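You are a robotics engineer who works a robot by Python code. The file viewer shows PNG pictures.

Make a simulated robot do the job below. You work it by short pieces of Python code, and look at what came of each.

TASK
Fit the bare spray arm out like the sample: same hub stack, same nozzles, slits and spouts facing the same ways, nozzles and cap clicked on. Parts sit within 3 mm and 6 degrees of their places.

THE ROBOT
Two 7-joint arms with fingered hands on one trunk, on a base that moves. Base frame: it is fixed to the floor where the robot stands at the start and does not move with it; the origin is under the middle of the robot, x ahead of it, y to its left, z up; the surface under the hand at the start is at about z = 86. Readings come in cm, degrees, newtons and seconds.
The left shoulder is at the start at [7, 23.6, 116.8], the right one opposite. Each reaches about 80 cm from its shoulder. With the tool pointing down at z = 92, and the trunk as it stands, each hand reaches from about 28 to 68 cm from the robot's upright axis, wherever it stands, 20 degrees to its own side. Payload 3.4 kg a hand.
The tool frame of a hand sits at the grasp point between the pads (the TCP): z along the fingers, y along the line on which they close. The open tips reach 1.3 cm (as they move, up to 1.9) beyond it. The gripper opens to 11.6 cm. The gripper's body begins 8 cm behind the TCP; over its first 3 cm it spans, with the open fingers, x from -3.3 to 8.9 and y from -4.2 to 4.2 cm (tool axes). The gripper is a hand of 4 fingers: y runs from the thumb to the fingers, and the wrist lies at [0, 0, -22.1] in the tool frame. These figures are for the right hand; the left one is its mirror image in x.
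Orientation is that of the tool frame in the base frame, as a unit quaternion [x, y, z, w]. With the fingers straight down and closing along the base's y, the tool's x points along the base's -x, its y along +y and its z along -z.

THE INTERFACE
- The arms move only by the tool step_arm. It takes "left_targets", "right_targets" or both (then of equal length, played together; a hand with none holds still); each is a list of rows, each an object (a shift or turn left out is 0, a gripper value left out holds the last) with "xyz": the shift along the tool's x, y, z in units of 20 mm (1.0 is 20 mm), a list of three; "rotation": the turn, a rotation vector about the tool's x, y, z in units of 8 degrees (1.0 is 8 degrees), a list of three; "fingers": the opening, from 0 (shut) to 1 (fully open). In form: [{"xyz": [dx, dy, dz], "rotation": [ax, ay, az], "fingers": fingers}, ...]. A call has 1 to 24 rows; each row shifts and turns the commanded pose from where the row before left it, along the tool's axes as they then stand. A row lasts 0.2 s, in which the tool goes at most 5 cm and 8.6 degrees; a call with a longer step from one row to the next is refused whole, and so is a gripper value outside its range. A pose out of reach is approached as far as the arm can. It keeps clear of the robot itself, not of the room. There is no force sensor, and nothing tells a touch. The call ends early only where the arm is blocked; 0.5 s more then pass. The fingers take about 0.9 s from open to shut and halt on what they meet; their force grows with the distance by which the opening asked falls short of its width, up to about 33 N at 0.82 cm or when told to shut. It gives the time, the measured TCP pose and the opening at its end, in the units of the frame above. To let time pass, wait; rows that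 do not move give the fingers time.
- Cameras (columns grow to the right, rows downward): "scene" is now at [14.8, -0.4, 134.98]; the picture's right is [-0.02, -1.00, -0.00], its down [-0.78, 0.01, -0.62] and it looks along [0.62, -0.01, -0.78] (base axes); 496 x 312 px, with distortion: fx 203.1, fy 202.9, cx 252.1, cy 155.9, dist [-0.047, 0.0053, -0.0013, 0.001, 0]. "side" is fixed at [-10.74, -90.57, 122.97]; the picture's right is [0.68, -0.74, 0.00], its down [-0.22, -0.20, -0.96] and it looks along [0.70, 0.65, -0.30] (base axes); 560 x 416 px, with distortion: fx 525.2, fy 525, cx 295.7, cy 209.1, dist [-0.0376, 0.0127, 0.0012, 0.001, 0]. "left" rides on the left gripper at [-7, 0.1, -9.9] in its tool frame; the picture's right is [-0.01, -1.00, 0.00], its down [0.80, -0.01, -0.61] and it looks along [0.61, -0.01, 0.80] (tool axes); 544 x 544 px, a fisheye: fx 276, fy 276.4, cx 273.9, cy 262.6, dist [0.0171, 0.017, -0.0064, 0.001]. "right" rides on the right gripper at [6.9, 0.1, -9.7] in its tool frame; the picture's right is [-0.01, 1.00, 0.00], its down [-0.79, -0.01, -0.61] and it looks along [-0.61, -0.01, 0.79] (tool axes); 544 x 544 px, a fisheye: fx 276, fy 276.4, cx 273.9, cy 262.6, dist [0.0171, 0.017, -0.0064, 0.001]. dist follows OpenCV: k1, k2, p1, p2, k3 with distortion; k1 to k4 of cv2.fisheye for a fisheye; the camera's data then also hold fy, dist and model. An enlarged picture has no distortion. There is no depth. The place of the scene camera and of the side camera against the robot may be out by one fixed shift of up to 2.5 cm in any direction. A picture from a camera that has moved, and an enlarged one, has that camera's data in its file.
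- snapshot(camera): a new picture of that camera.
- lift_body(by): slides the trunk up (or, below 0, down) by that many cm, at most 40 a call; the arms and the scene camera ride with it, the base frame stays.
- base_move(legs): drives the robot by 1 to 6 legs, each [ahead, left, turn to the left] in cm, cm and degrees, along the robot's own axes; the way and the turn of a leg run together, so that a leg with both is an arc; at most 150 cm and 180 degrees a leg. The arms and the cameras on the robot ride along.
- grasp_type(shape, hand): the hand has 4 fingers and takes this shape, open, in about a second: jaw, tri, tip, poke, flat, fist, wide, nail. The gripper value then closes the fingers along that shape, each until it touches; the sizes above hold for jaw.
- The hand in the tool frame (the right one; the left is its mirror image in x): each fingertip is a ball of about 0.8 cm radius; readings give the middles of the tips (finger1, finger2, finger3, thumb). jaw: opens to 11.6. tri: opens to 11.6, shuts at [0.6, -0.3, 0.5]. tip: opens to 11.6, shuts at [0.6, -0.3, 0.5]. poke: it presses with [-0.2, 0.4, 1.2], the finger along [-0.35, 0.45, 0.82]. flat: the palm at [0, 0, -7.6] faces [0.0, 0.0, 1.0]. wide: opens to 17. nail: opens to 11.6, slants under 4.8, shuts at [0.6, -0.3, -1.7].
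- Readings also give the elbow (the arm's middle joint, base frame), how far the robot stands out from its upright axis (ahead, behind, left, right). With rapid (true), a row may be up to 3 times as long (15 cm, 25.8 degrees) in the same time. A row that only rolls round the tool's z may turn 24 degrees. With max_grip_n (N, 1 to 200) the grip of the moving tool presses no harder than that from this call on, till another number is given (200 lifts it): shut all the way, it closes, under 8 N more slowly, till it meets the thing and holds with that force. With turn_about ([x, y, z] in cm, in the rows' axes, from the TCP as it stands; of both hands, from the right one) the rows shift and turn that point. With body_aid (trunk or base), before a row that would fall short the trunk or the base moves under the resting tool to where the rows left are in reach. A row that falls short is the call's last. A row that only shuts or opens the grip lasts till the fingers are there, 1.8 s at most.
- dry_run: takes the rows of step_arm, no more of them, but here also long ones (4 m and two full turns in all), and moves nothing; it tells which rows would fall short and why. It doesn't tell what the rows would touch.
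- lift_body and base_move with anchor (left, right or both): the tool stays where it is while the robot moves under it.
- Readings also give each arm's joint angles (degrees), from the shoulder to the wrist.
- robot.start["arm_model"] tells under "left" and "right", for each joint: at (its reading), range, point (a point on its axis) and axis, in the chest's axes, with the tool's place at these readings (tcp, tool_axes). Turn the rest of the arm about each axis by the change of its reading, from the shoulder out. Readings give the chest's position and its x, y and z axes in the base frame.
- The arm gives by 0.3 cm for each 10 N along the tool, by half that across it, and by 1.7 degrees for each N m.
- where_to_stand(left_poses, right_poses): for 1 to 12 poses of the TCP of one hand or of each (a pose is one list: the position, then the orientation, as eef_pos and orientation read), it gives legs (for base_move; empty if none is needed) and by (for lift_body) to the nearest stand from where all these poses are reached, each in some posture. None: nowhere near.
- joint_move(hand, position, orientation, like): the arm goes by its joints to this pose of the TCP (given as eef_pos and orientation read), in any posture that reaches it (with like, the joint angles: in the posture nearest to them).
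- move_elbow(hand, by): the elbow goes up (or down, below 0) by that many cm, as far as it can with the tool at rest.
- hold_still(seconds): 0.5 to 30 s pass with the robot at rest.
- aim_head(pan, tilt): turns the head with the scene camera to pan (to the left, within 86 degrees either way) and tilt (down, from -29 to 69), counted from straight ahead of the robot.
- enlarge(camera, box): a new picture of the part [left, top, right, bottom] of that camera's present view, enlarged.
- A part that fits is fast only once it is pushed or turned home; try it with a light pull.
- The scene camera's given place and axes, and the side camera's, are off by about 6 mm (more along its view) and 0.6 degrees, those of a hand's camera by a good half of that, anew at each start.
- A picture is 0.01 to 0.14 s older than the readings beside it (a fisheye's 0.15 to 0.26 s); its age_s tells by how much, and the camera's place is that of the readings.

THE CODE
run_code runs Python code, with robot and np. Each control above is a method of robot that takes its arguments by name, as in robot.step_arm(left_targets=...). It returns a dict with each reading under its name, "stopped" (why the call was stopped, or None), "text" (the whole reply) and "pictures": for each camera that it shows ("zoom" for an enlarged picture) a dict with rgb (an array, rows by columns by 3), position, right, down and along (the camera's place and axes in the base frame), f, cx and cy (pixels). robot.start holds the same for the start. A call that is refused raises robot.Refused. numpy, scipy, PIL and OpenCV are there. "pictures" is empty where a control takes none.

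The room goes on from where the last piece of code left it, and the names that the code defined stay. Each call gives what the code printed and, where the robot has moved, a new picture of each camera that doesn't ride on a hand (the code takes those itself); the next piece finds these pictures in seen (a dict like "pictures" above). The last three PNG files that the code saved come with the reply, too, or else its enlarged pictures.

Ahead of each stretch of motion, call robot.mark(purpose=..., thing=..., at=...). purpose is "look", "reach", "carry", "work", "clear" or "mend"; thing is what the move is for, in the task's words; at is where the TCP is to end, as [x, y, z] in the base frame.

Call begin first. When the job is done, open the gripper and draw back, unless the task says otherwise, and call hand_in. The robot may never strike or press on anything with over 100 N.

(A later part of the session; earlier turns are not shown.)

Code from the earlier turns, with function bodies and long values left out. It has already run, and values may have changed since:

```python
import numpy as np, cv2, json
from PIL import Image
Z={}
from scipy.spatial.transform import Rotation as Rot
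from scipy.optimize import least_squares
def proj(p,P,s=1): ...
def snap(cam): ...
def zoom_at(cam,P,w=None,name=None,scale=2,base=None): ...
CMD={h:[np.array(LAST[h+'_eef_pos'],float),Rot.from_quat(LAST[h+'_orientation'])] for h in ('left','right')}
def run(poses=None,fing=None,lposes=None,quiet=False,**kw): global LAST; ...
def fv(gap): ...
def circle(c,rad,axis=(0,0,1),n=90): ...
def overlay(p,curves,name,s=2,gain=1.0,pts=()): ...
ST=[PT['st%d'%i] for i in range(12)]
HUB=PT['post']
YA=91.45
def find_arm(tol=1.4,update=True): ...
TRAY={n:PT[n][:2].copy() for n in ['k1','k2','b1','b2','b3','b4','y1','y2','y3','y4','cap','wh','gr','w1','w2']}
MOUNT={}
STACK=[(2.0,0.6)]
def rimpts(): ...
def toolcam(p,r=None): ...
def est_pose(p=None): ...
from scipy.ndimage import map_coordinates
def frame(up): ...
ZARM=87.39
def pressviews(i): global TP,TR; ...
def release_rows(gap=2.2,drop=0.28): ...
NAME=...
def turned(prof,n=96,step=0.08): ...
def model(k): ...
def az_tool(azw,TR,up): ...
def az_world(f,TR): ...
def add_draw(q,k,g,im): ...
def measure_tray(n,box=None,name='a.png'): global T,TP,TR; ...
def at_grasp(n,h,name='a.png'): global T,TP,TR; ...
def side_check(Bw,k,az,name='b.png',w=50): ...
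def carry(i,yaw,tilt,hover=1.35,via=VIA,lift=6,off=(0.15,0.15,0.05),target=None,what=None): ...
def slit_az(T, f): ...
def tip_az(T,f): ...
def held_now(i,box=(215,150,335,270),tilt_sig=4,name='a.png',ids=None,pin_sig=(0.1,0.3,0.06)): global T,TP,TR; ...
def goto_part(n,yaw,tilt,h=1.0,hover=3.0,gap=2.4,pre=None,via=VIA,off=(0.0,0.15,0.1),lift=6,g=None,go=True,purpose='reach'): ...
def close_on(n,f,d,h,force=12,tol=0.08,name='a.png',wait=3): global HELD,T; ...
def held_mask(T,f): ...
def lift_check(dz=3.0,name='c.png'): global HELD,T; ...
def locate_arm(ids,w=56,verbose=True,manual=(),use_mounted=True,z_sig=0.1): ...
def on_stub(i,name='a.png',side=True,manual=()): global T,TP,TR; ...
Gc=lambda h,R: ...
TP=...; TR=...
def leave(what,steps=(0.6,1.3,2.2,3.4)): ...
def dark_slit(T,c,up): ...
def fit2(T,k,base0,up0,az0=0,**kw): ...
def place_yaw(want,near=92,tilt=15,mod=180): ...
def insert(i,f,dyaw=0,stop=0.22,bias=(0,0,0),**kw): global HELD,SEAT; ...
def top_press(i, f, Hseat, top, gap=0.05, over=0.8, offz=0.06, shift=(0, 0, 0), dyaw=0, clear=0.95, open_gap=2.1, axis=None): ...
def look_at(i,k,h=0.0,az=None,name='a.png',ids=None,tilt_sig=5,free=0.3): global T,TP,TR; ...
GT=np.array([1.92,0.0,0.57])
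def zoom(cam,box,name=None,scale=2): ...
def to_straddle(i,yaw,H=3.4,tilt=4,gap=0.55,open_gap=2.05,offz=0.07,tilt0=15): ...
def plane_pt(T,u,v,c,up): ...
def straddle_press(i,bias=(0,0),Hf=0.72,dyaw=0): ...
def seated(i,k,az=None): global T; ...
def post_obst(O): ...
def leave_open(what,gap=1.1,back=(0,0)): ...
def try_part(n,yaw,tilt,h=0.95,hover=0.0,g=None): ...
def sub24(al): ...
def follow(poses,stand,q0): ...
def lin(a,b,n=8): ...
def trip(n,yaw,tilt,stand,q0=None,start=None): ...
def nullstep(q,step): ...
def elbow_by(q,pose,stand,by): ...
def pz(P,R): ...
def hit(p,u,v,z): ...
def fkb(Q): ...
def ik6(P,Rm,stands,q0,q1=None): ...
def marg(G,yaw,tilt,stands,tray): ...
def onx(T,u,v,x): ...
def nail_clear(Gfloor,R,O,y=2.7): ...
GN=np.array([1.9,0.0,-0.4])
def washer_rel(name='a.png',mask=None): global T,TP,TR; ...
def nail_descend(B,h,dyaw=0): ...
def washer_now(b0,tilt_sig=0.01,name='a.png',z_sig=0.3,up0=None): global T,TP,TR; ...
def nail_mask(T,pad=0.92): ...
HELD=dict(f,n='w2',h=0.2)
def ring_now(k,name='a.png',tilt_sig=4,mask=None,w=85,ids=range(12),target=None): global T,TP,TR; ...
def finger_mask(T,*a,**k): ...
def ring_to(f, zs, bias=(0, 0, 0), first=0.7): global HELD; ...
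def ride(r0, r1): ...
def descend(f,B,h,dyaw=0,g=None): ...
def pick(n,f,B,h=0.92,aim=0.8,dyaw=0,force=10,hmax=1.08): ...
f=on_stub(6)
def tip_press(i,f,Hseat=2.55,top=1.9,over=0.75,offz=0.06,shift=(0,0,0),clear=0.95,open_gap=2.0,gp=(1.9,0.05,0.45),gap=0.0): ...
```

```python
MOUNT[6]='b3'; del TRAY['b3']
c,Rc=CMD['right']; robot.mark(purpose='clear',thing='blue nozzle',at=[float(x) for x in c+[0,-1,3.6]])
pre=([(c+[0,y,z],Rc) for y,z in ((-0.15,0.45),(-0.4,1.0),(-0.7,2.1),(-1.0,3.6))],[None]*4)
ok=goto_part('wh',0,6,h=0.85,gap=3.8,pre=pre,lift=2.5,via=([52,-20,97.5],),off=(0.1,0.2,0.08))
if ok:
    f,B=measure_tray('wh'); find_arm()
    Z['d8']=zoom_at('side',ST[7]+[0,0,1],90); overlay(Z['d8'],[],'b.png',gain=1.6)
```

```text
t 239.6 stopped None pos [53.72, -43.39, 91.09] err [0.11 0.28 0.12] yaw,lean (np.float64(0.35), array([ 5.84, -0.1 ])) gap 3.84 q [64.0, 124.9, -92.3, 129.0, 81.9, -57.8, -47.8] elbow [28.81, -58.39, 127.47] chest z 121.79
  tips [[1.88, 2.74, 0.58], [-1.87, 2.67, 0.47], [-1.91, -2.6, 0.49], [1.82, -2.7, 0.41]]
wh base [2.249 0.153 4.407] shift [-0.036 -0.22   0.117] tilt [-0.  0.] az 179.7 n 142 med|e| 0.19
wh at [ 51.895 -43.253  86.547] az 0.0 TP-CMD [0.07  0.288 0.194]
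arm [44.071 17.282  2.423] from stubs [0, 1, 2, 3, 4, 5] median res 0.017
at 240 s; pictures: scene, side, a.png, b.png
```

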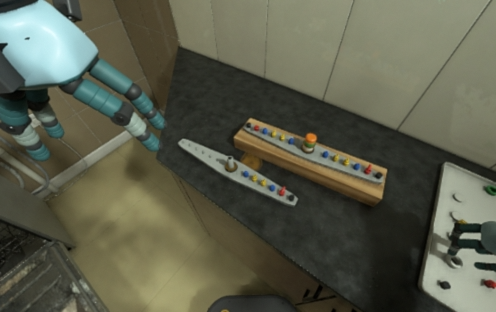

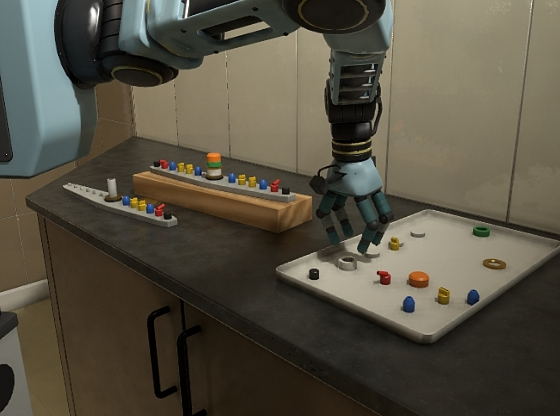

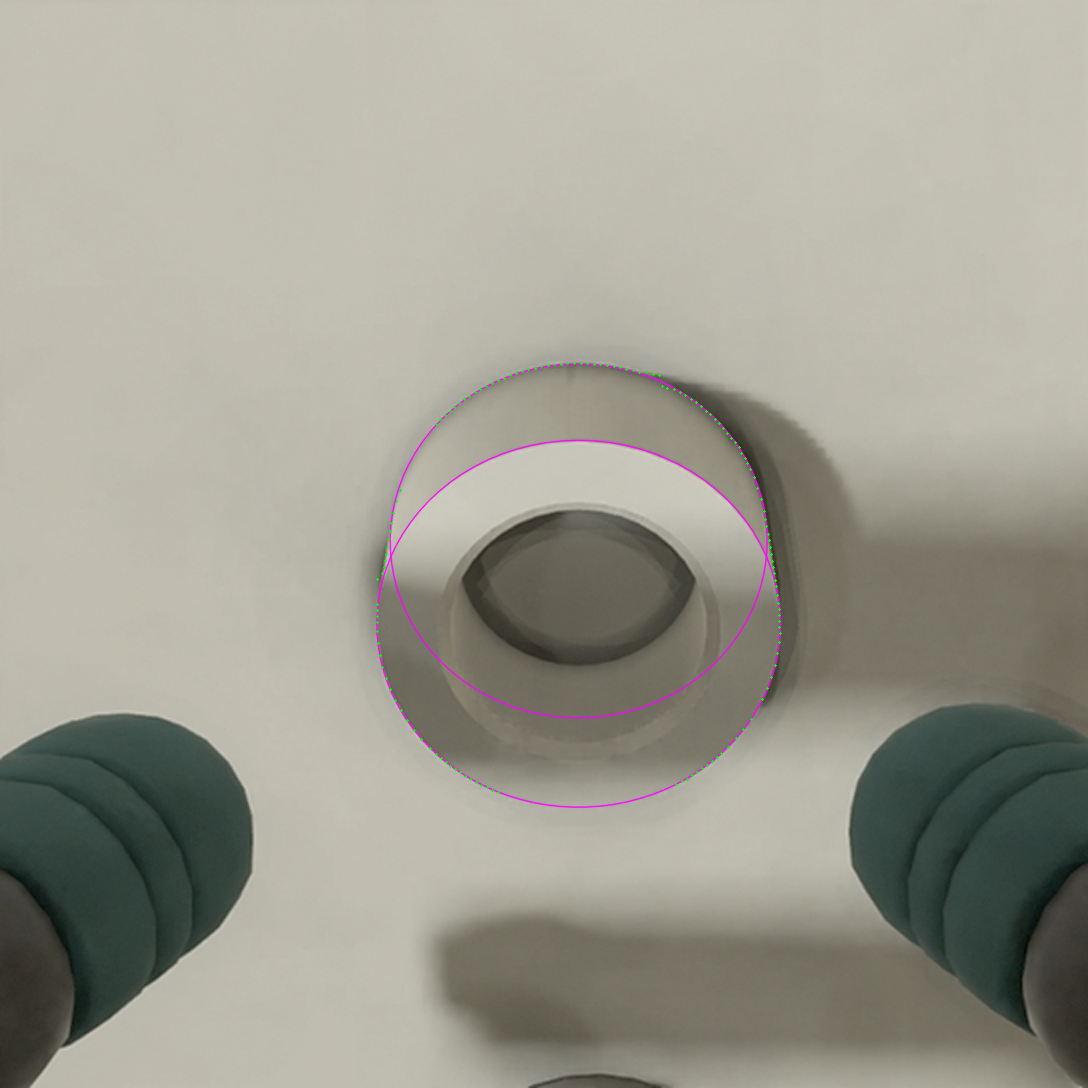

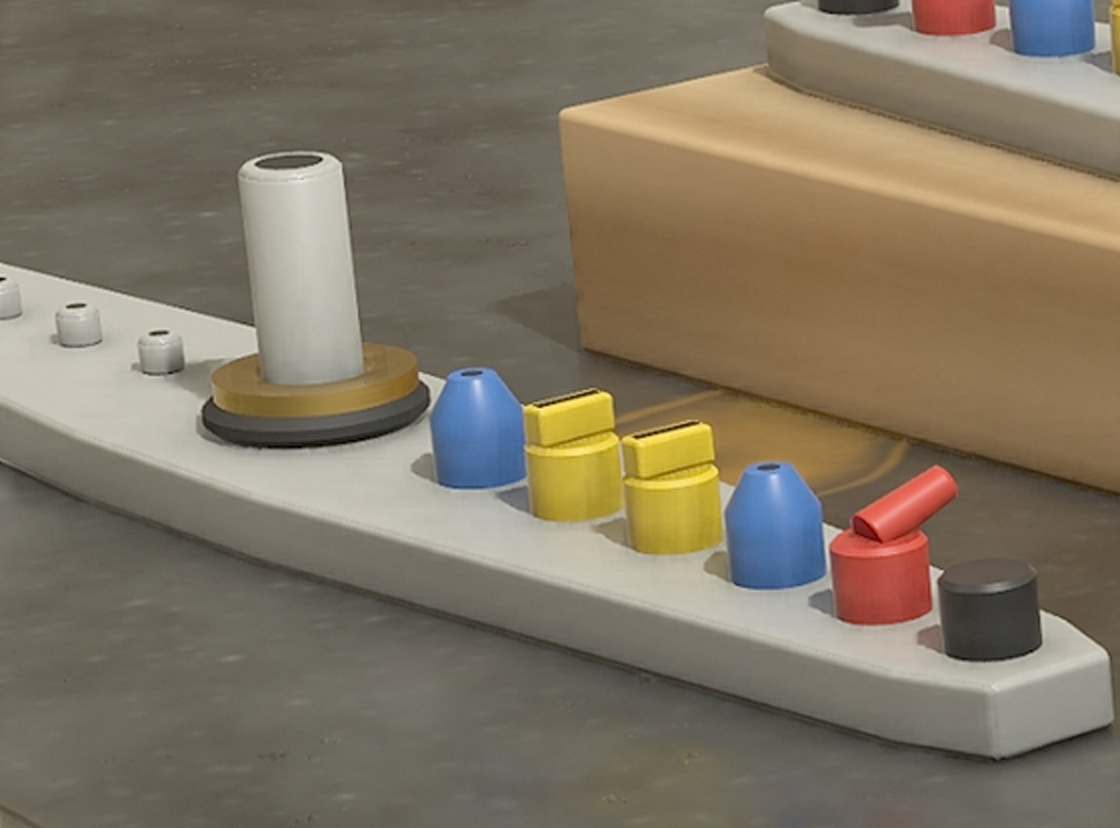

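```python
descend(f,B-[0,0,0.06],0.85)
f,d=at_grasp('wh',0.9,name='b.png'); print(f['err'])
if f['err']<0.7 and abs(d[0])<0.25 and abs(d[1])<0.3 and 0.7<d[2]<1.25:
    close_on('wh',f,d,min(d[2],0.98),tol=0.07,force=8)
    print(HELD['b'])
```

```text
t 241.0 stopped None pos [53.82, -43.46, 88.16] err [0.14 0.07 0.25] yaw,lean (np.float64(0.24), array([ 5.84, -0.1 ])) gap 3.84 q [62.2, 120.9, -96.4, 126.5, 77.9, -53.0, -45.0] elbow [30.85, -58.02, 126.64] chest z 121.79
  tips [[1.88, 2.74, 0.58], [-1.87, 2.67, 0.47], [-1.91, -2.6, 0.49], [1.82, -2.7, 0.41]]
wh base [ 1.988 -0.039  1.536] shift [-0.03   0.04  -0.068] tilt [-0.  0.] az 179.8 n 221 med|e| 0.34
pinch rel. base [ 0.03  -0.04   0.968] az -0.0
0.3730626658713845
t 242.8 stopped None pos [53.82, -43.45, 88.16] err [0.14 0.08 0.25] yaw,lean (np.float64(0.35), array([ 5.84, -0.1 ])) gap 1.76 q [62.2, 120.9, -96.4, 126.5, 77.8, -52.9, -45.0] elbow [30.62, -58.53, 126.76] chest z 121.79
  tips [[1.92, 2.02, 0.5], [-1.92, 0.62, 0.33], [-1.86, -0.6, 0.37], [1.85, -2.16, 0.39]]
wh base [ 1.977 -0.032  1.387] shift [ 0.004 -0.007  0.15 ] tilt [-0.162  1.354] az 179.8 n 173 med|e| 0.16
held: pinch rel. base [ 0.007 -0.036  0.819]
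[ 1.977 -0.032  1.387]
at 243 s; pictures: scene, side, b.png, a.png
```

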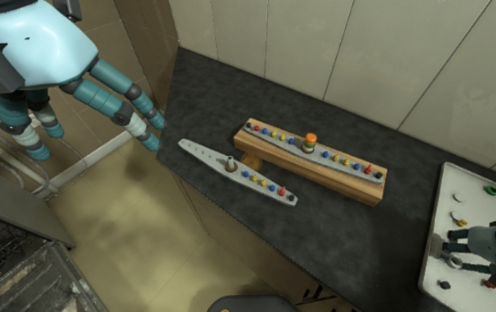

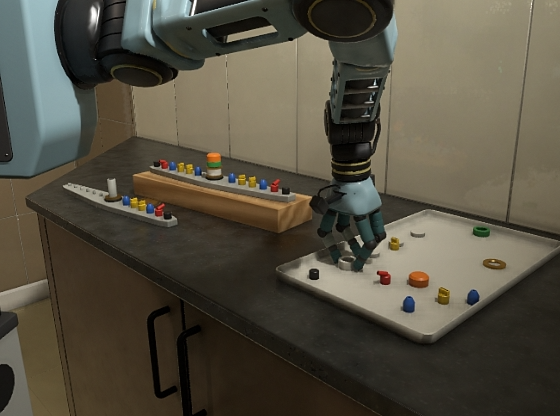

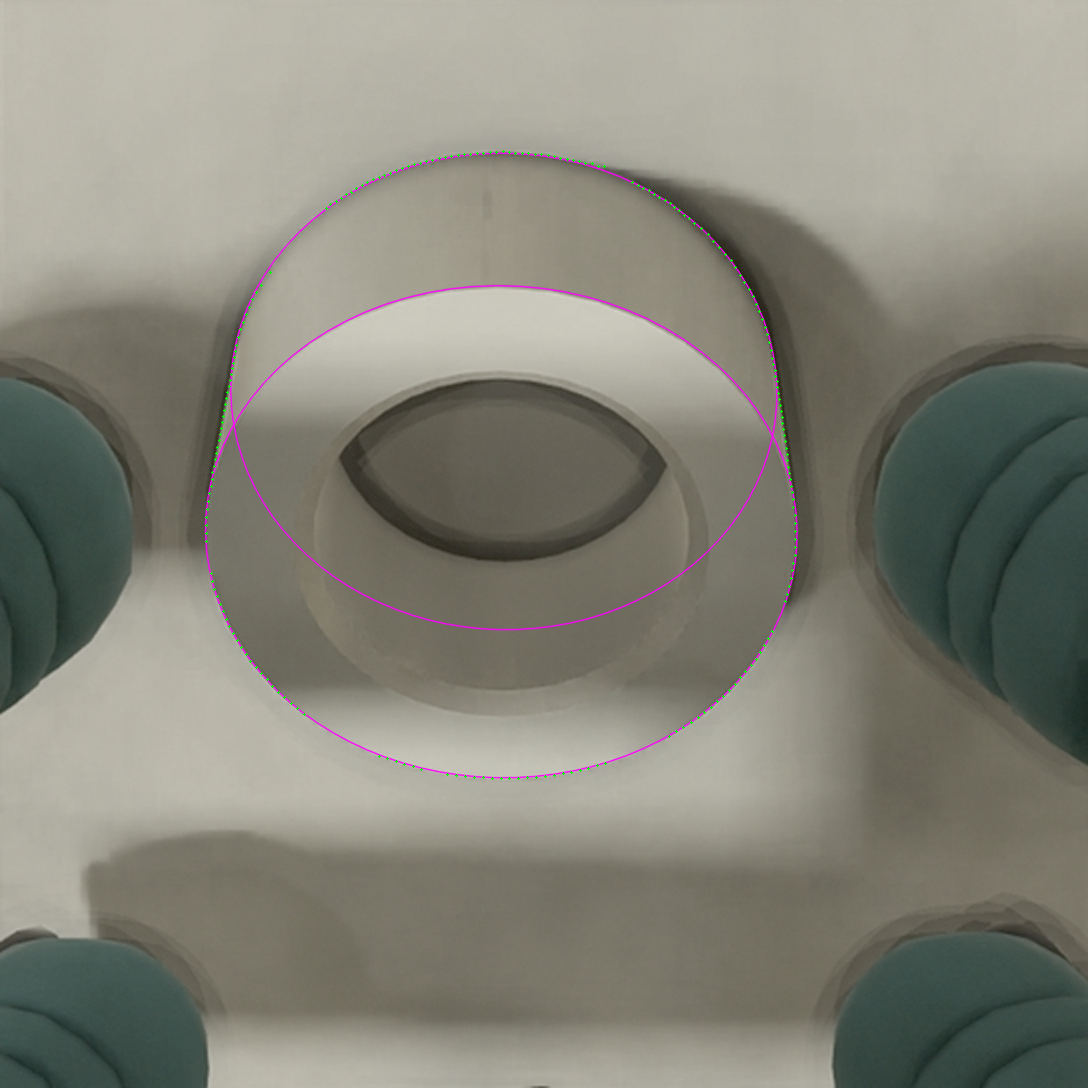

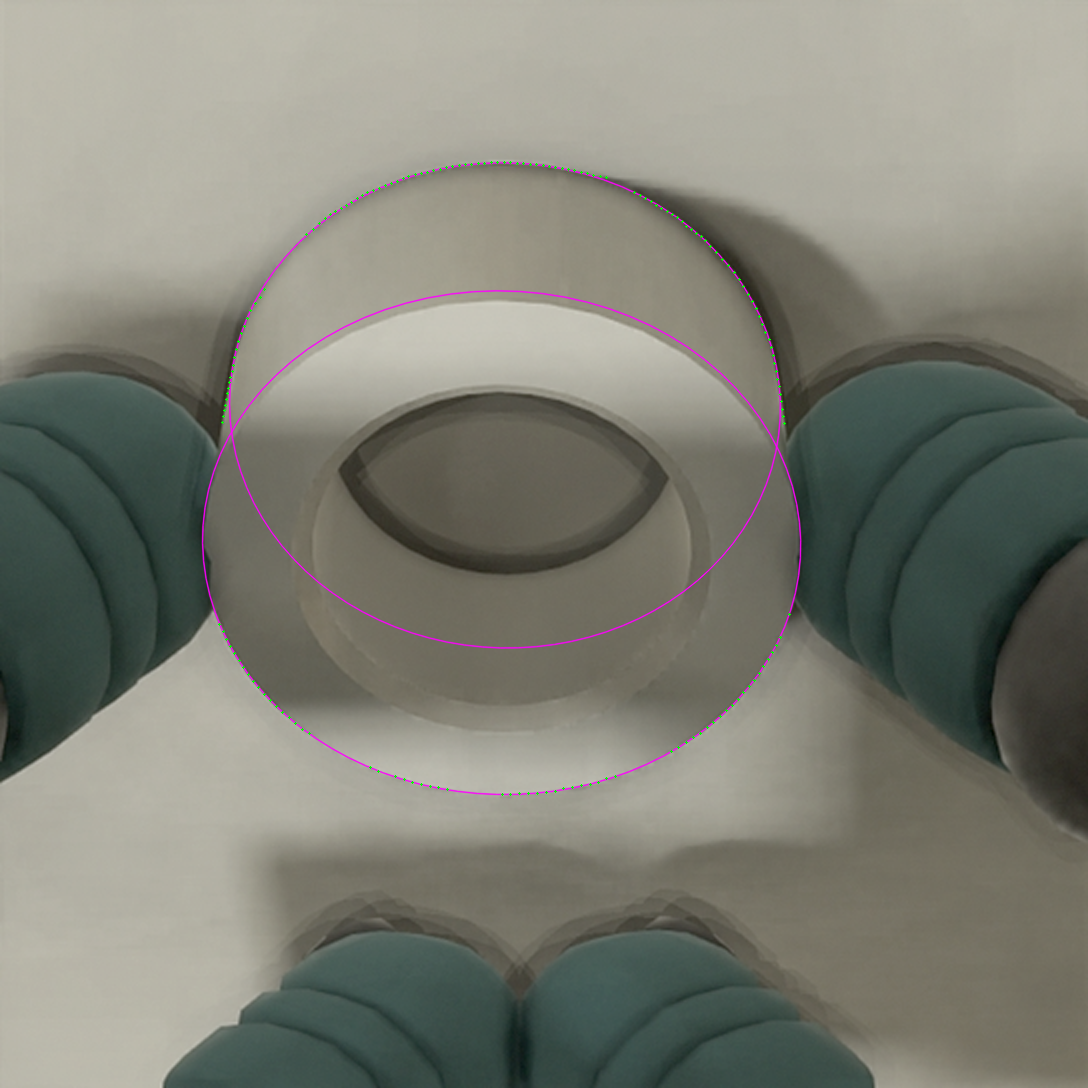

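```python
def fit_edges(T,f,circles,mask=None,name='a.png',tilt_sig=6,search=(9,5,3),extra=()):
    # circles: (radius, height, first angle, last angle); angle 0 is the side toward the hand camera
    Fm=frame(f['up']); b0=np.array(f['b']); rgb=cv2.GaussianBlur(T['rgb'].astype(np.float32),(0,0),0.8); H,W=rgb.shape[:2]
    Q=[];Q2=[]
    for r_,h,a0,a1 in circles:
        a=np.radians(np.arange(a0,a1+0.1,3.0)); Q.append(np.c_[r_*np.cos(a),r_*np.sin(a),0*a+h]); Q2.append(np.c_[r_*np.cos(a+.01),r_*np.sin(a+.01),0*a+h])
    cid=np.concatenate([[j]*len(q) for j,q in enumerate(Q)]); Q=np.concatenate(Q); Q2=np.concatenate(Q2)
    rot=lambda x: Fm@Rot.from_rotvec(np.radians([x[3],x[4],0])).as_matrix(); place=lambda x,M: b0+Fm@x[:3]+M@rot(x).T; x=np.zeros(5)
    for L in search:
        u0=proj(T,place(x,Q)); t=proj(T,place(x,Q2))-u0; t/=np.linalg.norm(t,axis=1,keepdims=True); N=np.c_[t[:,1],-t[:,0]]
        s=np.arange(-L-1,L+1.01,0.25); S=u0[:,None]+s[None,:,None]*N[:,None]
        v=np.stack([map_coordinates(rgb[...,c],[S[...,1],S[...,0]],order=1,mode='nearest') for c in range(3)],-1); g=np.linalg.norm(v[:,:-8]-v[:,8:],axis=2); tt=s[4:-4]
        g=g*np.exp(-0.5*(tt/(1.2*L))**2); j=g.argmax(1); gm=g.max(1); wv=np.clip(g-0.7*gm[:,None],0,None)*(abs(tt[None]-tt[j][:,None])<1.1); te=(wv*tt).sum(1)/np.maximum(wv.sum(1),1e-9)
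        E=u0+te[:,None]*N; ok=(gm>5)&(E[:,0]>2)&(E[:,0]<W-3)&(E[:,1]>2)&(E[:,1]<H-3)&(abs(te)<L-0.3)
        if mask is not None: ok&=map_coordinates(mask,[u0[:,1],u0[:,0]],order=0,mode='nearest')==0
        res=lambda x: np.r_[((proj(T,place(x,Q[ok]))-E[ok])*N[ok]).sum(1)/max(0.6,L/8),x[:3]/1.0,x[3:]/tilt_sig]
        x=least_squares(res,x,loss='cauchy').x
    e=((proj(T,place(x,Q))-E)*N).sum(1); g=dict(f,b=place(x,np.zeros((1,3)))[0],up=rot(x)[:,2],err=float(np.median(abs(e[ok]))))
    print('edges: base',g['b'],'change',x,'n',[(int((ok&(cid==j)).sum()),round(float(np.median(e[ok&(cid==j)])),1) if (ok&(cid==j)).any() else None) for j in range(len(circles))],'err',round(g['err'],2))
    if name:
        overlay(T,[(place(x,Q[cid==j]),(255,0,255)) for j in range(len(circles))]+list(extra),name,gain=1.5); im=np.array(Image.open(name))
        for u,v in E[ok]: cv2.circle(im,(int(round(2*u+.5)),int(round(2*v+.5))),1,(0,255,0),-1)
        Image.fromarray(im).save(name)
    return g
EDG={'wh':[(1.5,0.02,-75,75),(1.5,1.39,-180,177)]}
HELD=dict(HELD,up=TR.inv().apply([0,0,1]))
c,Rc=CMD['right']; robot.mark(purpose='carry',thing='white sleeve',at=[float(x) for x in c+[0,0,3]])
run([(c+[0,0,z*3],Rc) for z in(0.08,0.25,0.55,1.0)])
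TP,TR=est_pose(); T=toolcam(zoom('right',[215,165,335,285]))
g=fit2(T,'wh',HELD['b'],HELD['up'],0,pos_sig=(1,1,0.3),tilt_sig=1,mask=finger_mask(T),name=None,search=(14,6,3))
g=fit_edges(T,g,EDG['wh'],mask=finger_mask(T)); print('lean',np.degrees(TR.apply(g['up'])[:2]),frame(g['up']).T@(GT-g['b']))
```

```text
t 244.2 stopped None pos [53.63, -43.31, 90.97] err [-0.05  0.22  0.06] yaw,lean (np.float64(0.35), array([ 5.84, -0.1 ])) gap 1.72 q [65.1, 124.4, -93.5, 128.7, 81.1, -58.0, -47.5] elbow [28.96, -58.31, 127.17] chest z 121.99
  tips [[1.92, 2.02, 0.5], [-1.92, 0.62, 0.33], [-1.86, -0.6, 0.37], [1.85, -2.01, 0.4]]
wh base [ 1.991 -0.033  1.307] shift [0.022 0.001 0.078] tilt [0.425 0.623] az -0.0 n 147 med|e| 0.12
edges: base [ 1.993 -0.031  1.324] change [ 0.    -0.002 -0.017 -0.186 -0.991] n [(51, 0.1), (83, -0.0)] err 0.2
lean [0.294 0.314] [ 0.009 -0.029  0.757]
at 244 s; pictures: scene, side, a.png
```

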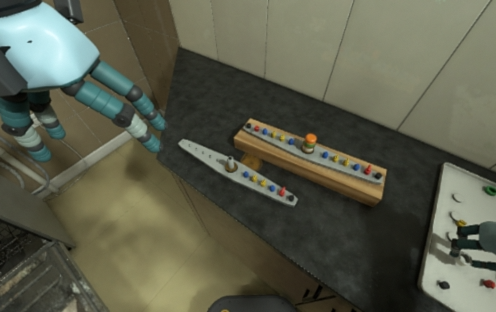

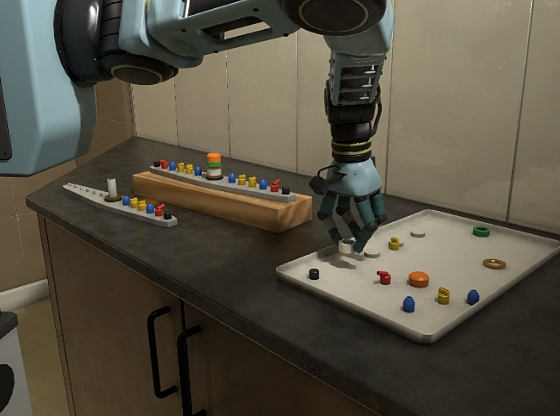

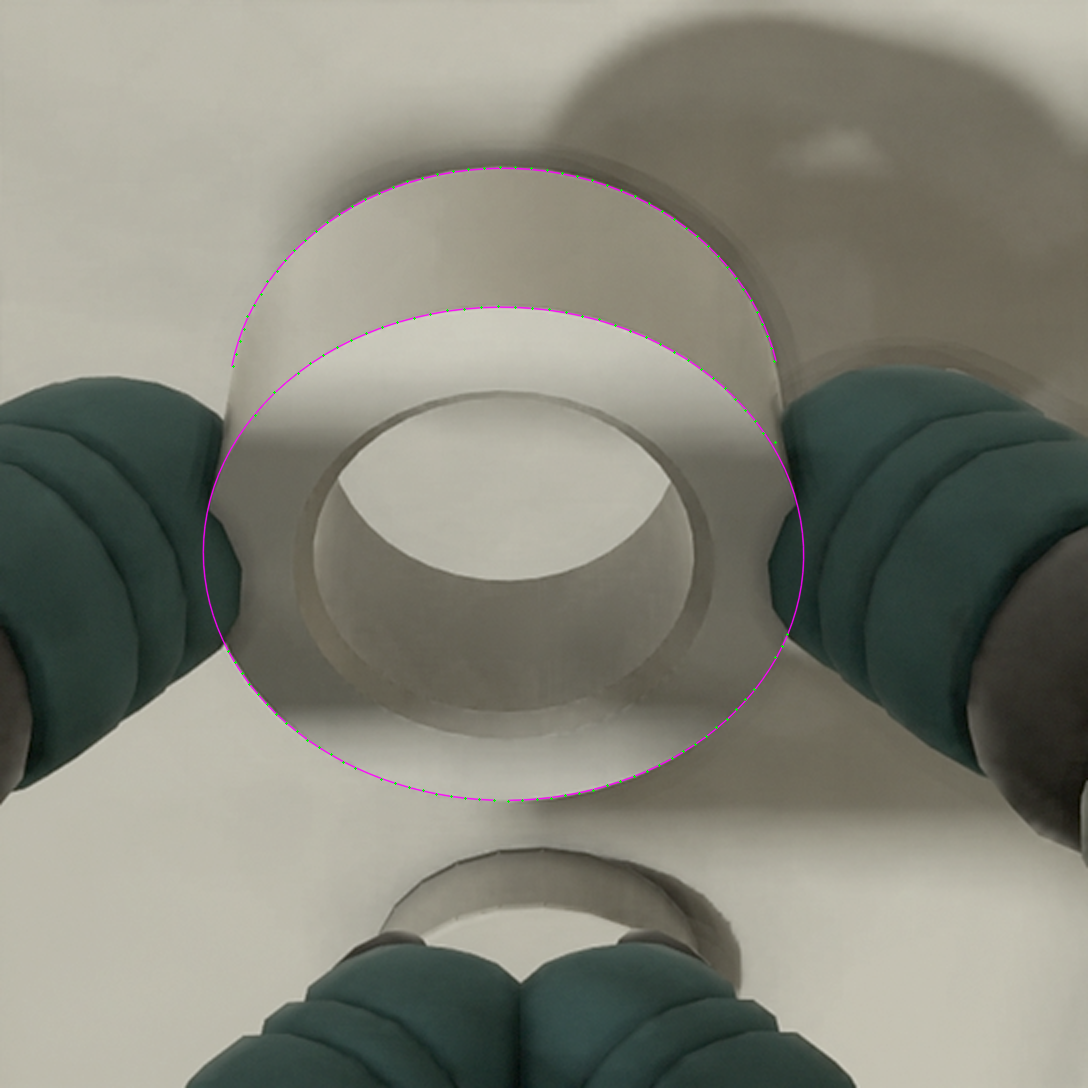

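```python
HELD=dict(g,n='wh',h=0.76)
def ring_now(k,name='a.png',w=65,ids=range(12),side=True):
    global T,TP,TR
    TP,TR=locate_arm(list(ids)); b0=HELD['b']; u,v=proj(toolcam(snap('right')),b0+0.6*HELD['up'])[0]; w=85 if k=='w' else w; T=toolcam(zoom('right',[int(u-w),int(v-w),int(u+w),int(v+w)]))
    mk=finger_mask(T); tt=lambda P: TR.inv().apply(P-TP)
    ex=[(tt(circle(HUB,0.6)),(0,255,255)),(tt(circle(np.array([*HUB[:2],ZARM+sum(s[1] for s in STACK)]),0.9)),(255,255,0))]
    if k=='w': f=fit2(T,k,b0,HELD['up'],0,pos_sig=(1,1,0.3),tilt_sig=4,mask=mk,name=name,search=(12,6,3,3))
    else: f=fit_edges(T,HELD,EDG[k],mask=mk,name=name,extra=ex,search=(12,8,4,3))
    f['n']=HELD['n']; f['h']=HELD['h']
    print('base - post top',TP+TR.apply(f['b'])-HUB,'lean',np.degrees(TR.apply(f['up'])[:2]),'TP-CMD',TP-CMD['right'][0])
    if side: Z['d8']=zoom_at('side',HUB-[0,0,1.3],56); overlay(Z['d8'],[],'b.png',gain=1.6)
    return f
if carry(None,20,6,hover=0.8,lift=3.5,via=([51,-18,99],),off=(0.05,0.18,0.08),target=HUB,what='white sleeve onto the hub post'):
    f=ring_now('wh')
```

```text
t 249.3 stopped None pos [45.54, 17.86, 94.46] err [-0.2   0.1  -0.08] yaw,lean (np.float64(20.2), array([5.81, 1.96])) gap 1.72 q [77.0, -1.3, -80.6, 62.1, 67.9, -91.0, -12.9] elbow [44.59, -13.9, 116.38] chest z 121.96
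  tips [[1.92, 2.02, 0.5], [-1.92, 0.62, 0.33], [-1.86, -0.6, 0.37], [1.85, -2.01, 0.4]]
marks [(0, 0.88, 0.32), (1, 0.91, 0.31), (2, 0.92, 0.31), (3, 0.94, 0.29), (4, 0.95, 0.26), (5, 0.94, 0.26)] used [(0, 0.001), (1, 0.003), (2, 0.003), (3, 0.002), (4, 0.002), (5, 0.004)] dpose [ 0.141  0.146 -0.051  0.17   0.027  0.184]
edges: base [ 1.961 -0.029  1.327] change [-0.031 -0.003  0.001  0.132 -0.065] n [(51, 0.1), (82, -0.0)] err 0.16
base - post top [-0.008  0.05   0.639] lean [-0.044  0.619] TP-CMD [ 0.009  0.224 -0.079]
at 249 s; pictures: scene, side, a.png, b.png
```

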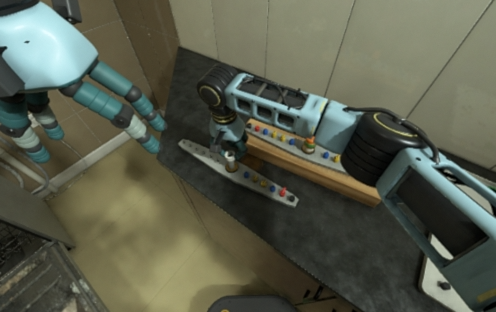

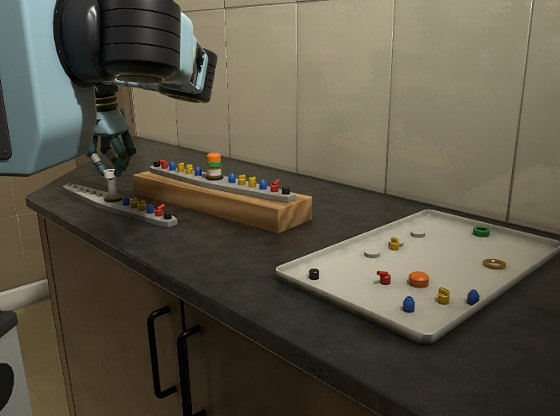

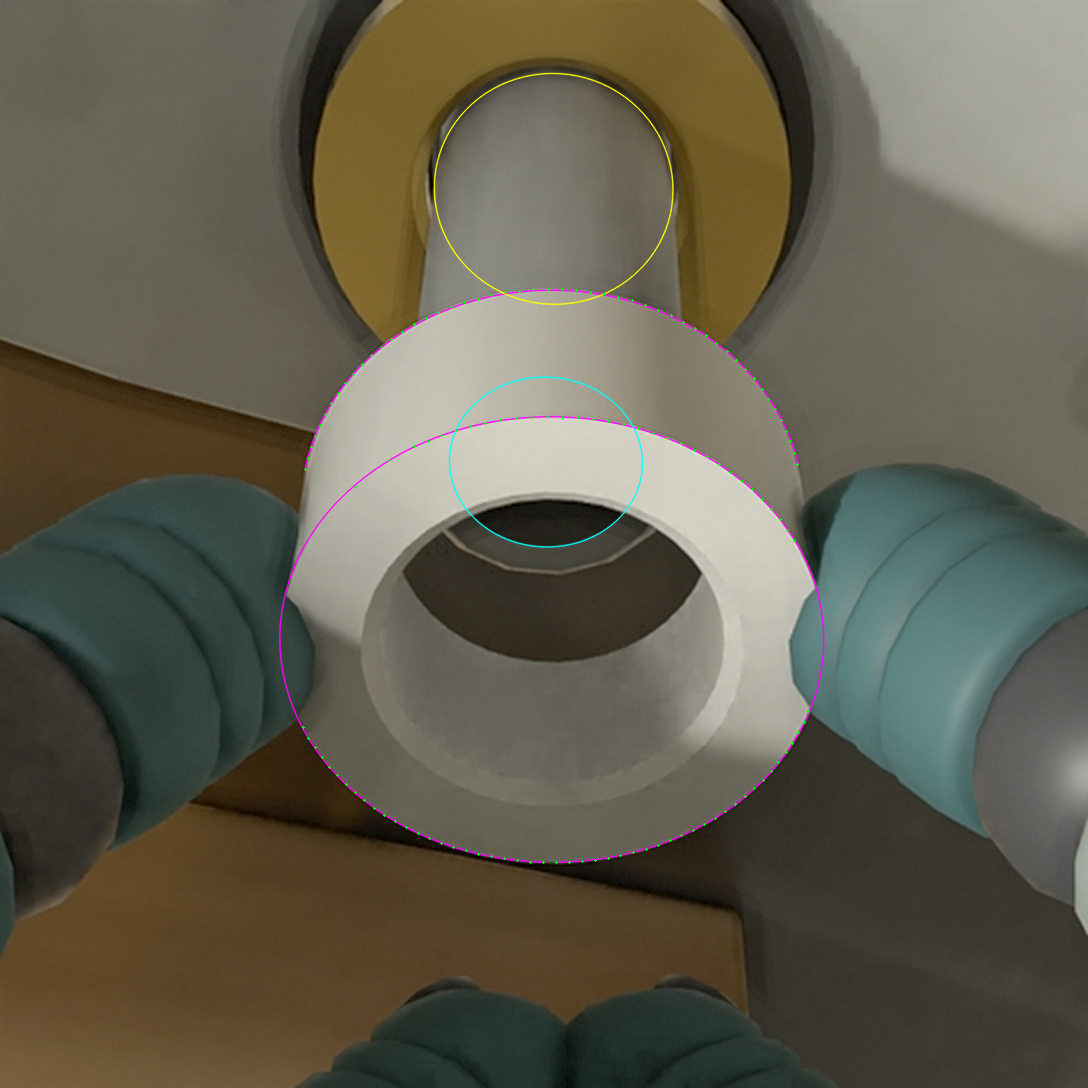

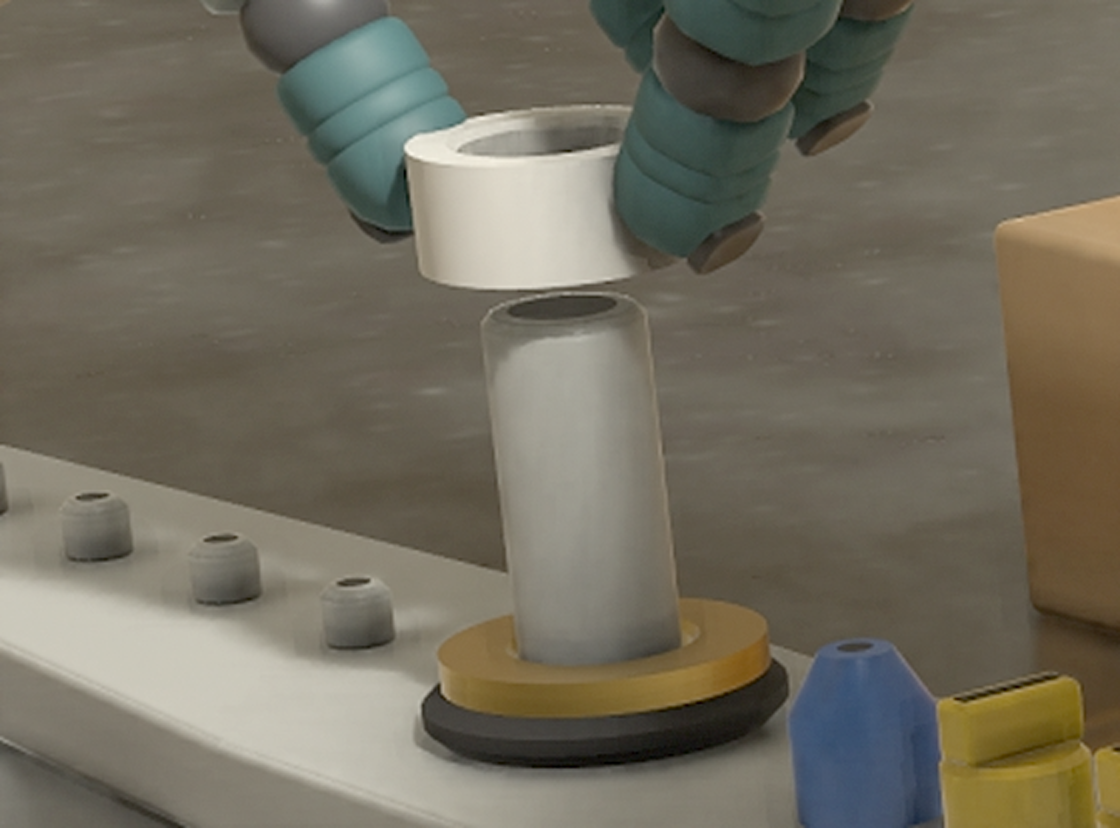

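```python
robot.mark(purpose='work',thing='white sleeve, slid down the hub post',at=[float(x) for x in CMD['right'][0]-[0,0,4.55]])
def free(f,z,tol=0.35): 
    e=TP+TR.apply(f['b'])-HUB; return e[2]<z+tol and np.abs(np.degrees(TR.apply(f['up'])[:2])).max()<5 and f['err']<0.6
ring_to(f,(0.4,0.15,-0.1,-0.35,-0.65,-1.0)); f=ring_now('wh',name='c.png',side=False)
if free(f,-1.0):
    ring_to(f,(-1.25,-1.7,-2.2,-2.6)); f=ring_now('wh',side=False)
    if free(f,-2.6):
        ring_to(f,(-2.9,-3.35,-3.7,-3.9)); f=ring_now('wh')
```

```text
t 251.0 stopped None pos [45.73, 17.88, 93.05] err [-0.02  0.17  0.14] yaw,lean (np.float64(20.2), array([5.81, 1.96])) gap 1.72 q [75.5, -1.5, -81.2, 61.1, 66.9, -89.4, -13.3] elbow [44.24, -13.67, 115.48] chest z 121.96
  tips [[1.92, 2.02, 0.5], [-1.92, 0.62, 0.33], [-1.86, -0.6, 0.37], [1.85, -2.01, 0.4]]
marks [(0, 0.88, 0.3), (1, 0.92, 0.31), (2, 0.92, 0.31), (3, 0.93, 0.29), (4, 0.94, 0.25), (5, 0.95, 0.27), (6, 'b', 0.52)] used [(0, 0.002), (1, 0.002), (2, 0.002), (3, 0.002), (4, 0.001), (5, 0.001), (6, 0.007)] dpose [ 0.106 -0.012  0.005  0.167  0.033  0.21 ]
edges: base [ 2.009 -0.021  1.313] change [ 0.049 -0.008  0.008 -0.055 -2.088] n [(51, 0.1), (79, -0.0)] err 0.17
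base - post top [ 0.018 -0.045 -0.786] lean [1.936 1.27 ] TP-CMD [0.076 0.187 0.127]
t 252.2 stopped None pos [45.7, 17.88, 91.16] err [-0.03  0.12  0.07] yaw,lean (np.float64(20.2), array([5.81, 1.96])) gap 1.72 q [73.8, -2.1, -82.1, 59.5, 65.8, -87.5, -13.8] elbow [43.8, -13.43, 114.87] chest z 121.96
  tips [[1.92, 2.02, 0.5], [-1.92, 0.62, 0.33], [-1.86, -0.6, 0.37], [1.9, -1.86, 0.36]]
marks [(0, 0.8, 0.38), (1, 0.92, 0.3), (2, 0.92, 0.29), (3, 0.94, 0.29), (6, 'b', 0.81), (7, 'y', 0.35)] used [(1, 0.003), (2, 0.004), (3, 0.003), (7, 0.011)] dpose [0.096 0.061 0.068 0.137 0.035 0.204]
edges: base [ 1.973 -0.027  1.334] change [-0.039  0.006 -0.015  0.198  1.782] n [(51, 0.0), (67, 0.0)] err 0.19
base - post top [ 0.047 -0.01  -2.62 ] lean [0.198 0.86 ] TP-CMD [0.086 0.17  0.124]
t 253.2 stopped None pos [45.67, 17.88, 90.01] err [-0.01  0.11  0.2 ] yaw,lean (np.float64(20.2), array([5.81, 1.96])) gap 1.76 q [72.7, -2.4, -82.6, 58.6, 65.0, -86.3, -14.1] elbow [43.63, -13.69, 114.18] chest z 121.97
  tips [[1.95, 1.98, 0.33], [-1.92, 0.62, 0.33], [-1.86, -0.6, 0.37], [1.8, -1.97, 0.41]]
no slit seen
marks [(0, 0.78, 0.4), (1, 0.91, 0.29), (2, 0.93, 0.29), (3, 0.93, 0.3), (6, 'b', 0.79), (7, 'y', 0.33), (8, 'y', 0.4)] used [(1, 0.001), (2, 0.002), (3, 0.003), (7, 0.003), (8, 0.005)] dpose [0.098 0.007 0.025 0.17  0.037 0.132]
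edges: base [ 1.956 -0.026  1.342] change [-0.018 -0.001 -0.007 -0.124  0.247] n [(51, -0.0), (64, 0.0)] err 0.2
base - post top [ 0.023 -0.011 -3.791] lean [0.047 0.702] TP-CMD [0.092 0.154 0.238]
at 253 s; pictures: scene, side, c.png, a.png, b.png
```

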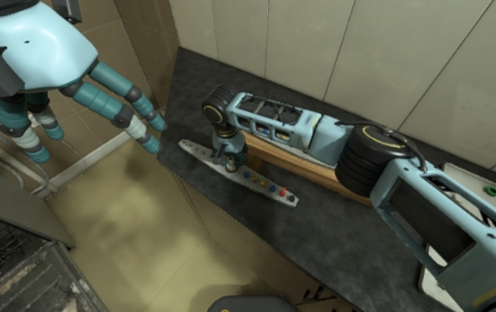

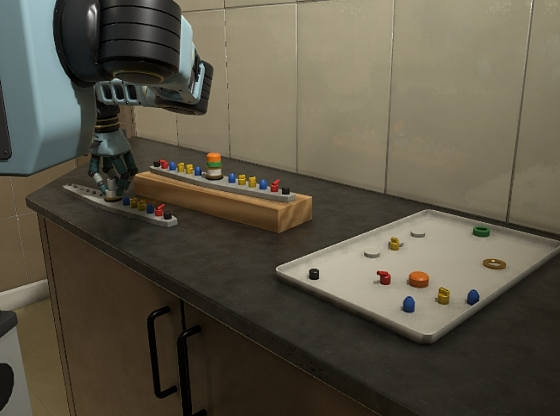

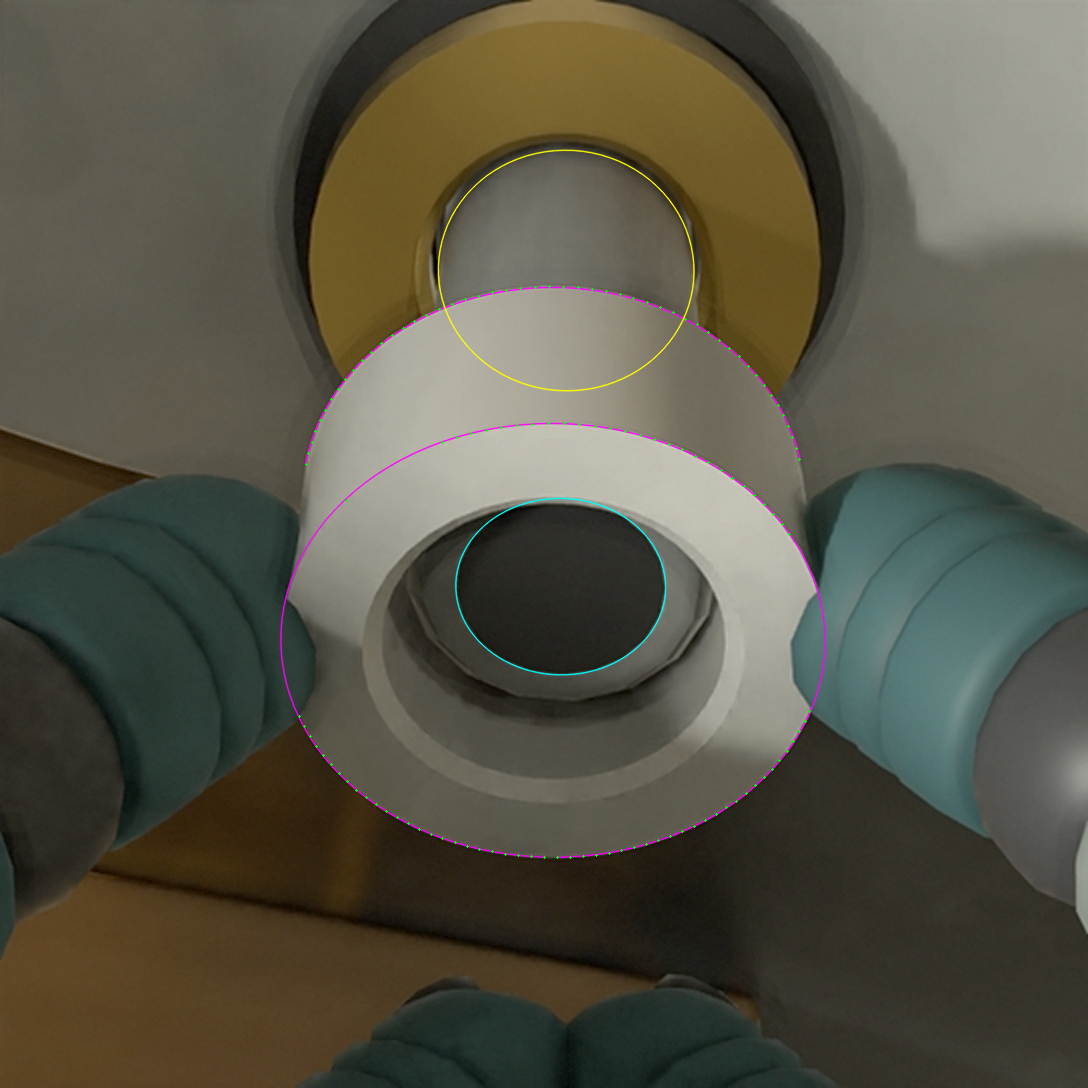

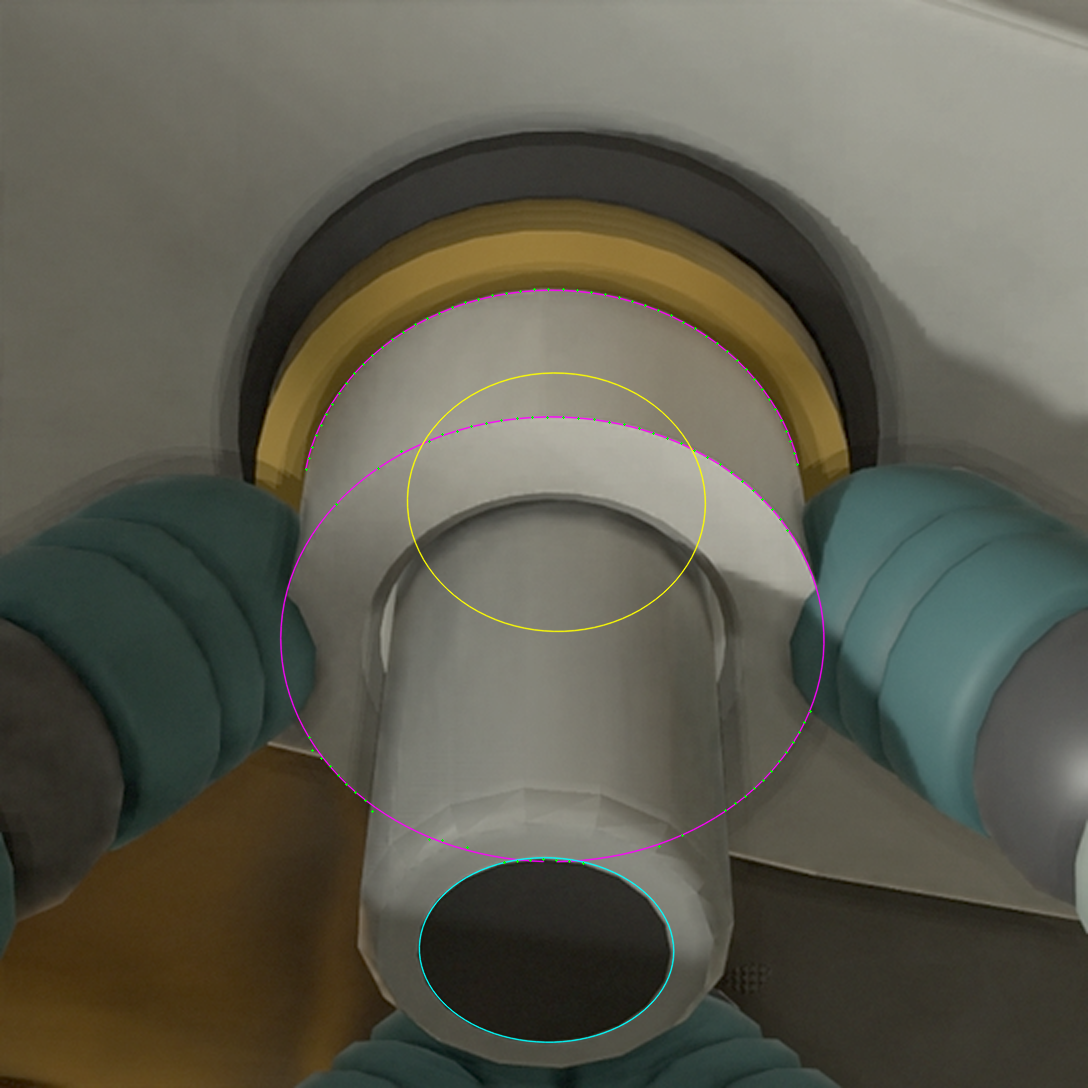

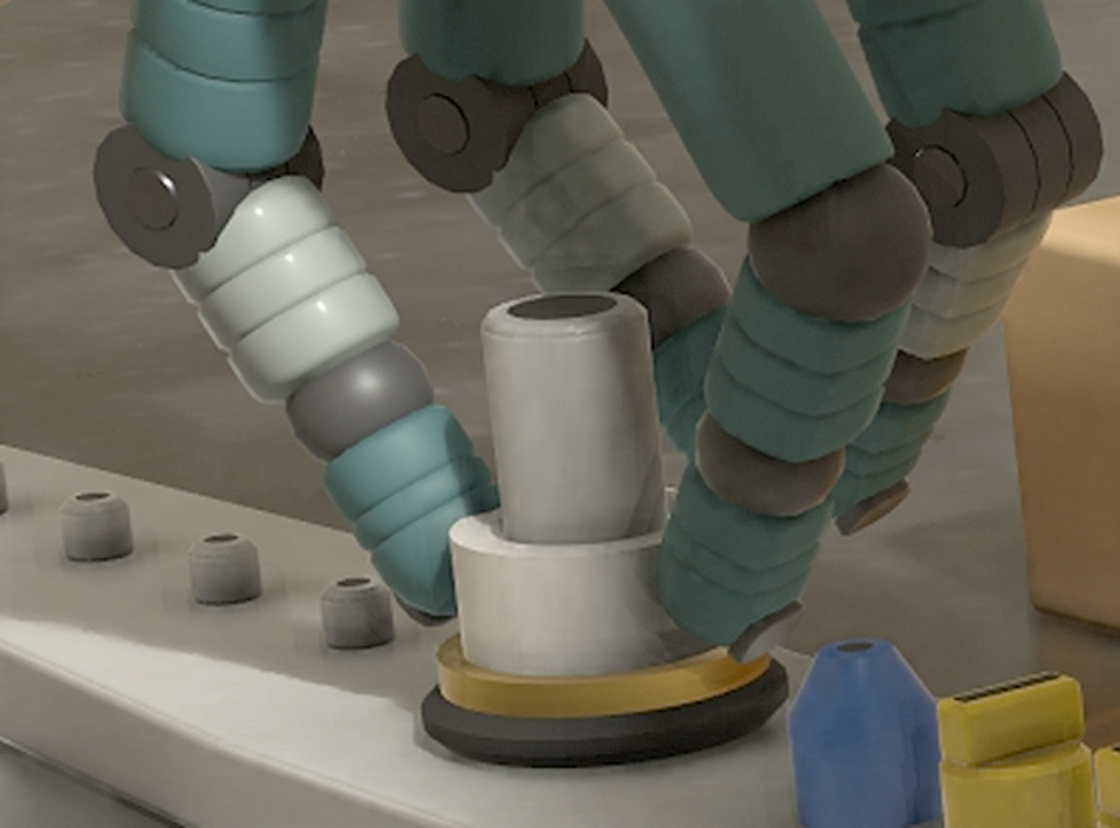

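```python
STACK.append((1.5,1.4)); del TRAY['wh']
c,Rc=CMD['right']; robot.mark(purpose='clear',thing='white sleeve',at=[float(x) for x in c+[0,0,6.3]])
run([(c+[0,0,z],Rc) for z in (0.0,0.05,0.5,1.5,3.1,4.9,6.3)],[fv(3.9)]+[None]*6,max_grip_n=200,quiet=True)
Z['d8']=zoom_at('side',HUB-[0,0,2.3],56); overlay(Z['d8'],[],'b.png',gain=1.6)
robot.mark(purpose='reach',thing='brass washer',at=[70.1,-59.3,86.1])
LAST=robot.grasp_type(shape='nail',hand='right')
ok=goto_part('w1',38,6,h=0.0,hover=3.0,gap=4.45,lift=1.0,via=([53,-12,99],[60,-32,97.5]),g=GN,off=(0.1,0.2,0.1))
if ok: f,B=measure_tray('w1'); find_arm()
```

```text
t 262.5 stopped None pos [70.29, -59.29, 89.29] err [0.2  0.3  0.16] yaw,lean (np.float64(38.11), array([4.7 , 3.56])) gap 4.47 q [64.0, 97.2, -92.5, 58.5, 113.1, -63.7, -136.8] elbow [40.02, -54.59, 121.9] chest z 121.81
  tips [[1.95, 2.63, -1.47], [-1.87, 2.77, -1.42], [-1.94, -2.73, -1.48], [1.9, -2.77, -1.37]]
w base [2.135 0.051 2.486] shift [-0.125 -0.035  0.233] tilt [0. 0.] az 141.9 n 204 med|e| 0.19
w1 at [ 68.743 -60.47   86.663] az 0.0 TP-CMD [0.155 0.234 0.223]
arm [44.077 17.286  2.459] from stubs [0, 1, 2, 3, 4, 5] median res 0.017
at 263 s; pictures: scene, side, b.png, a.png
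```

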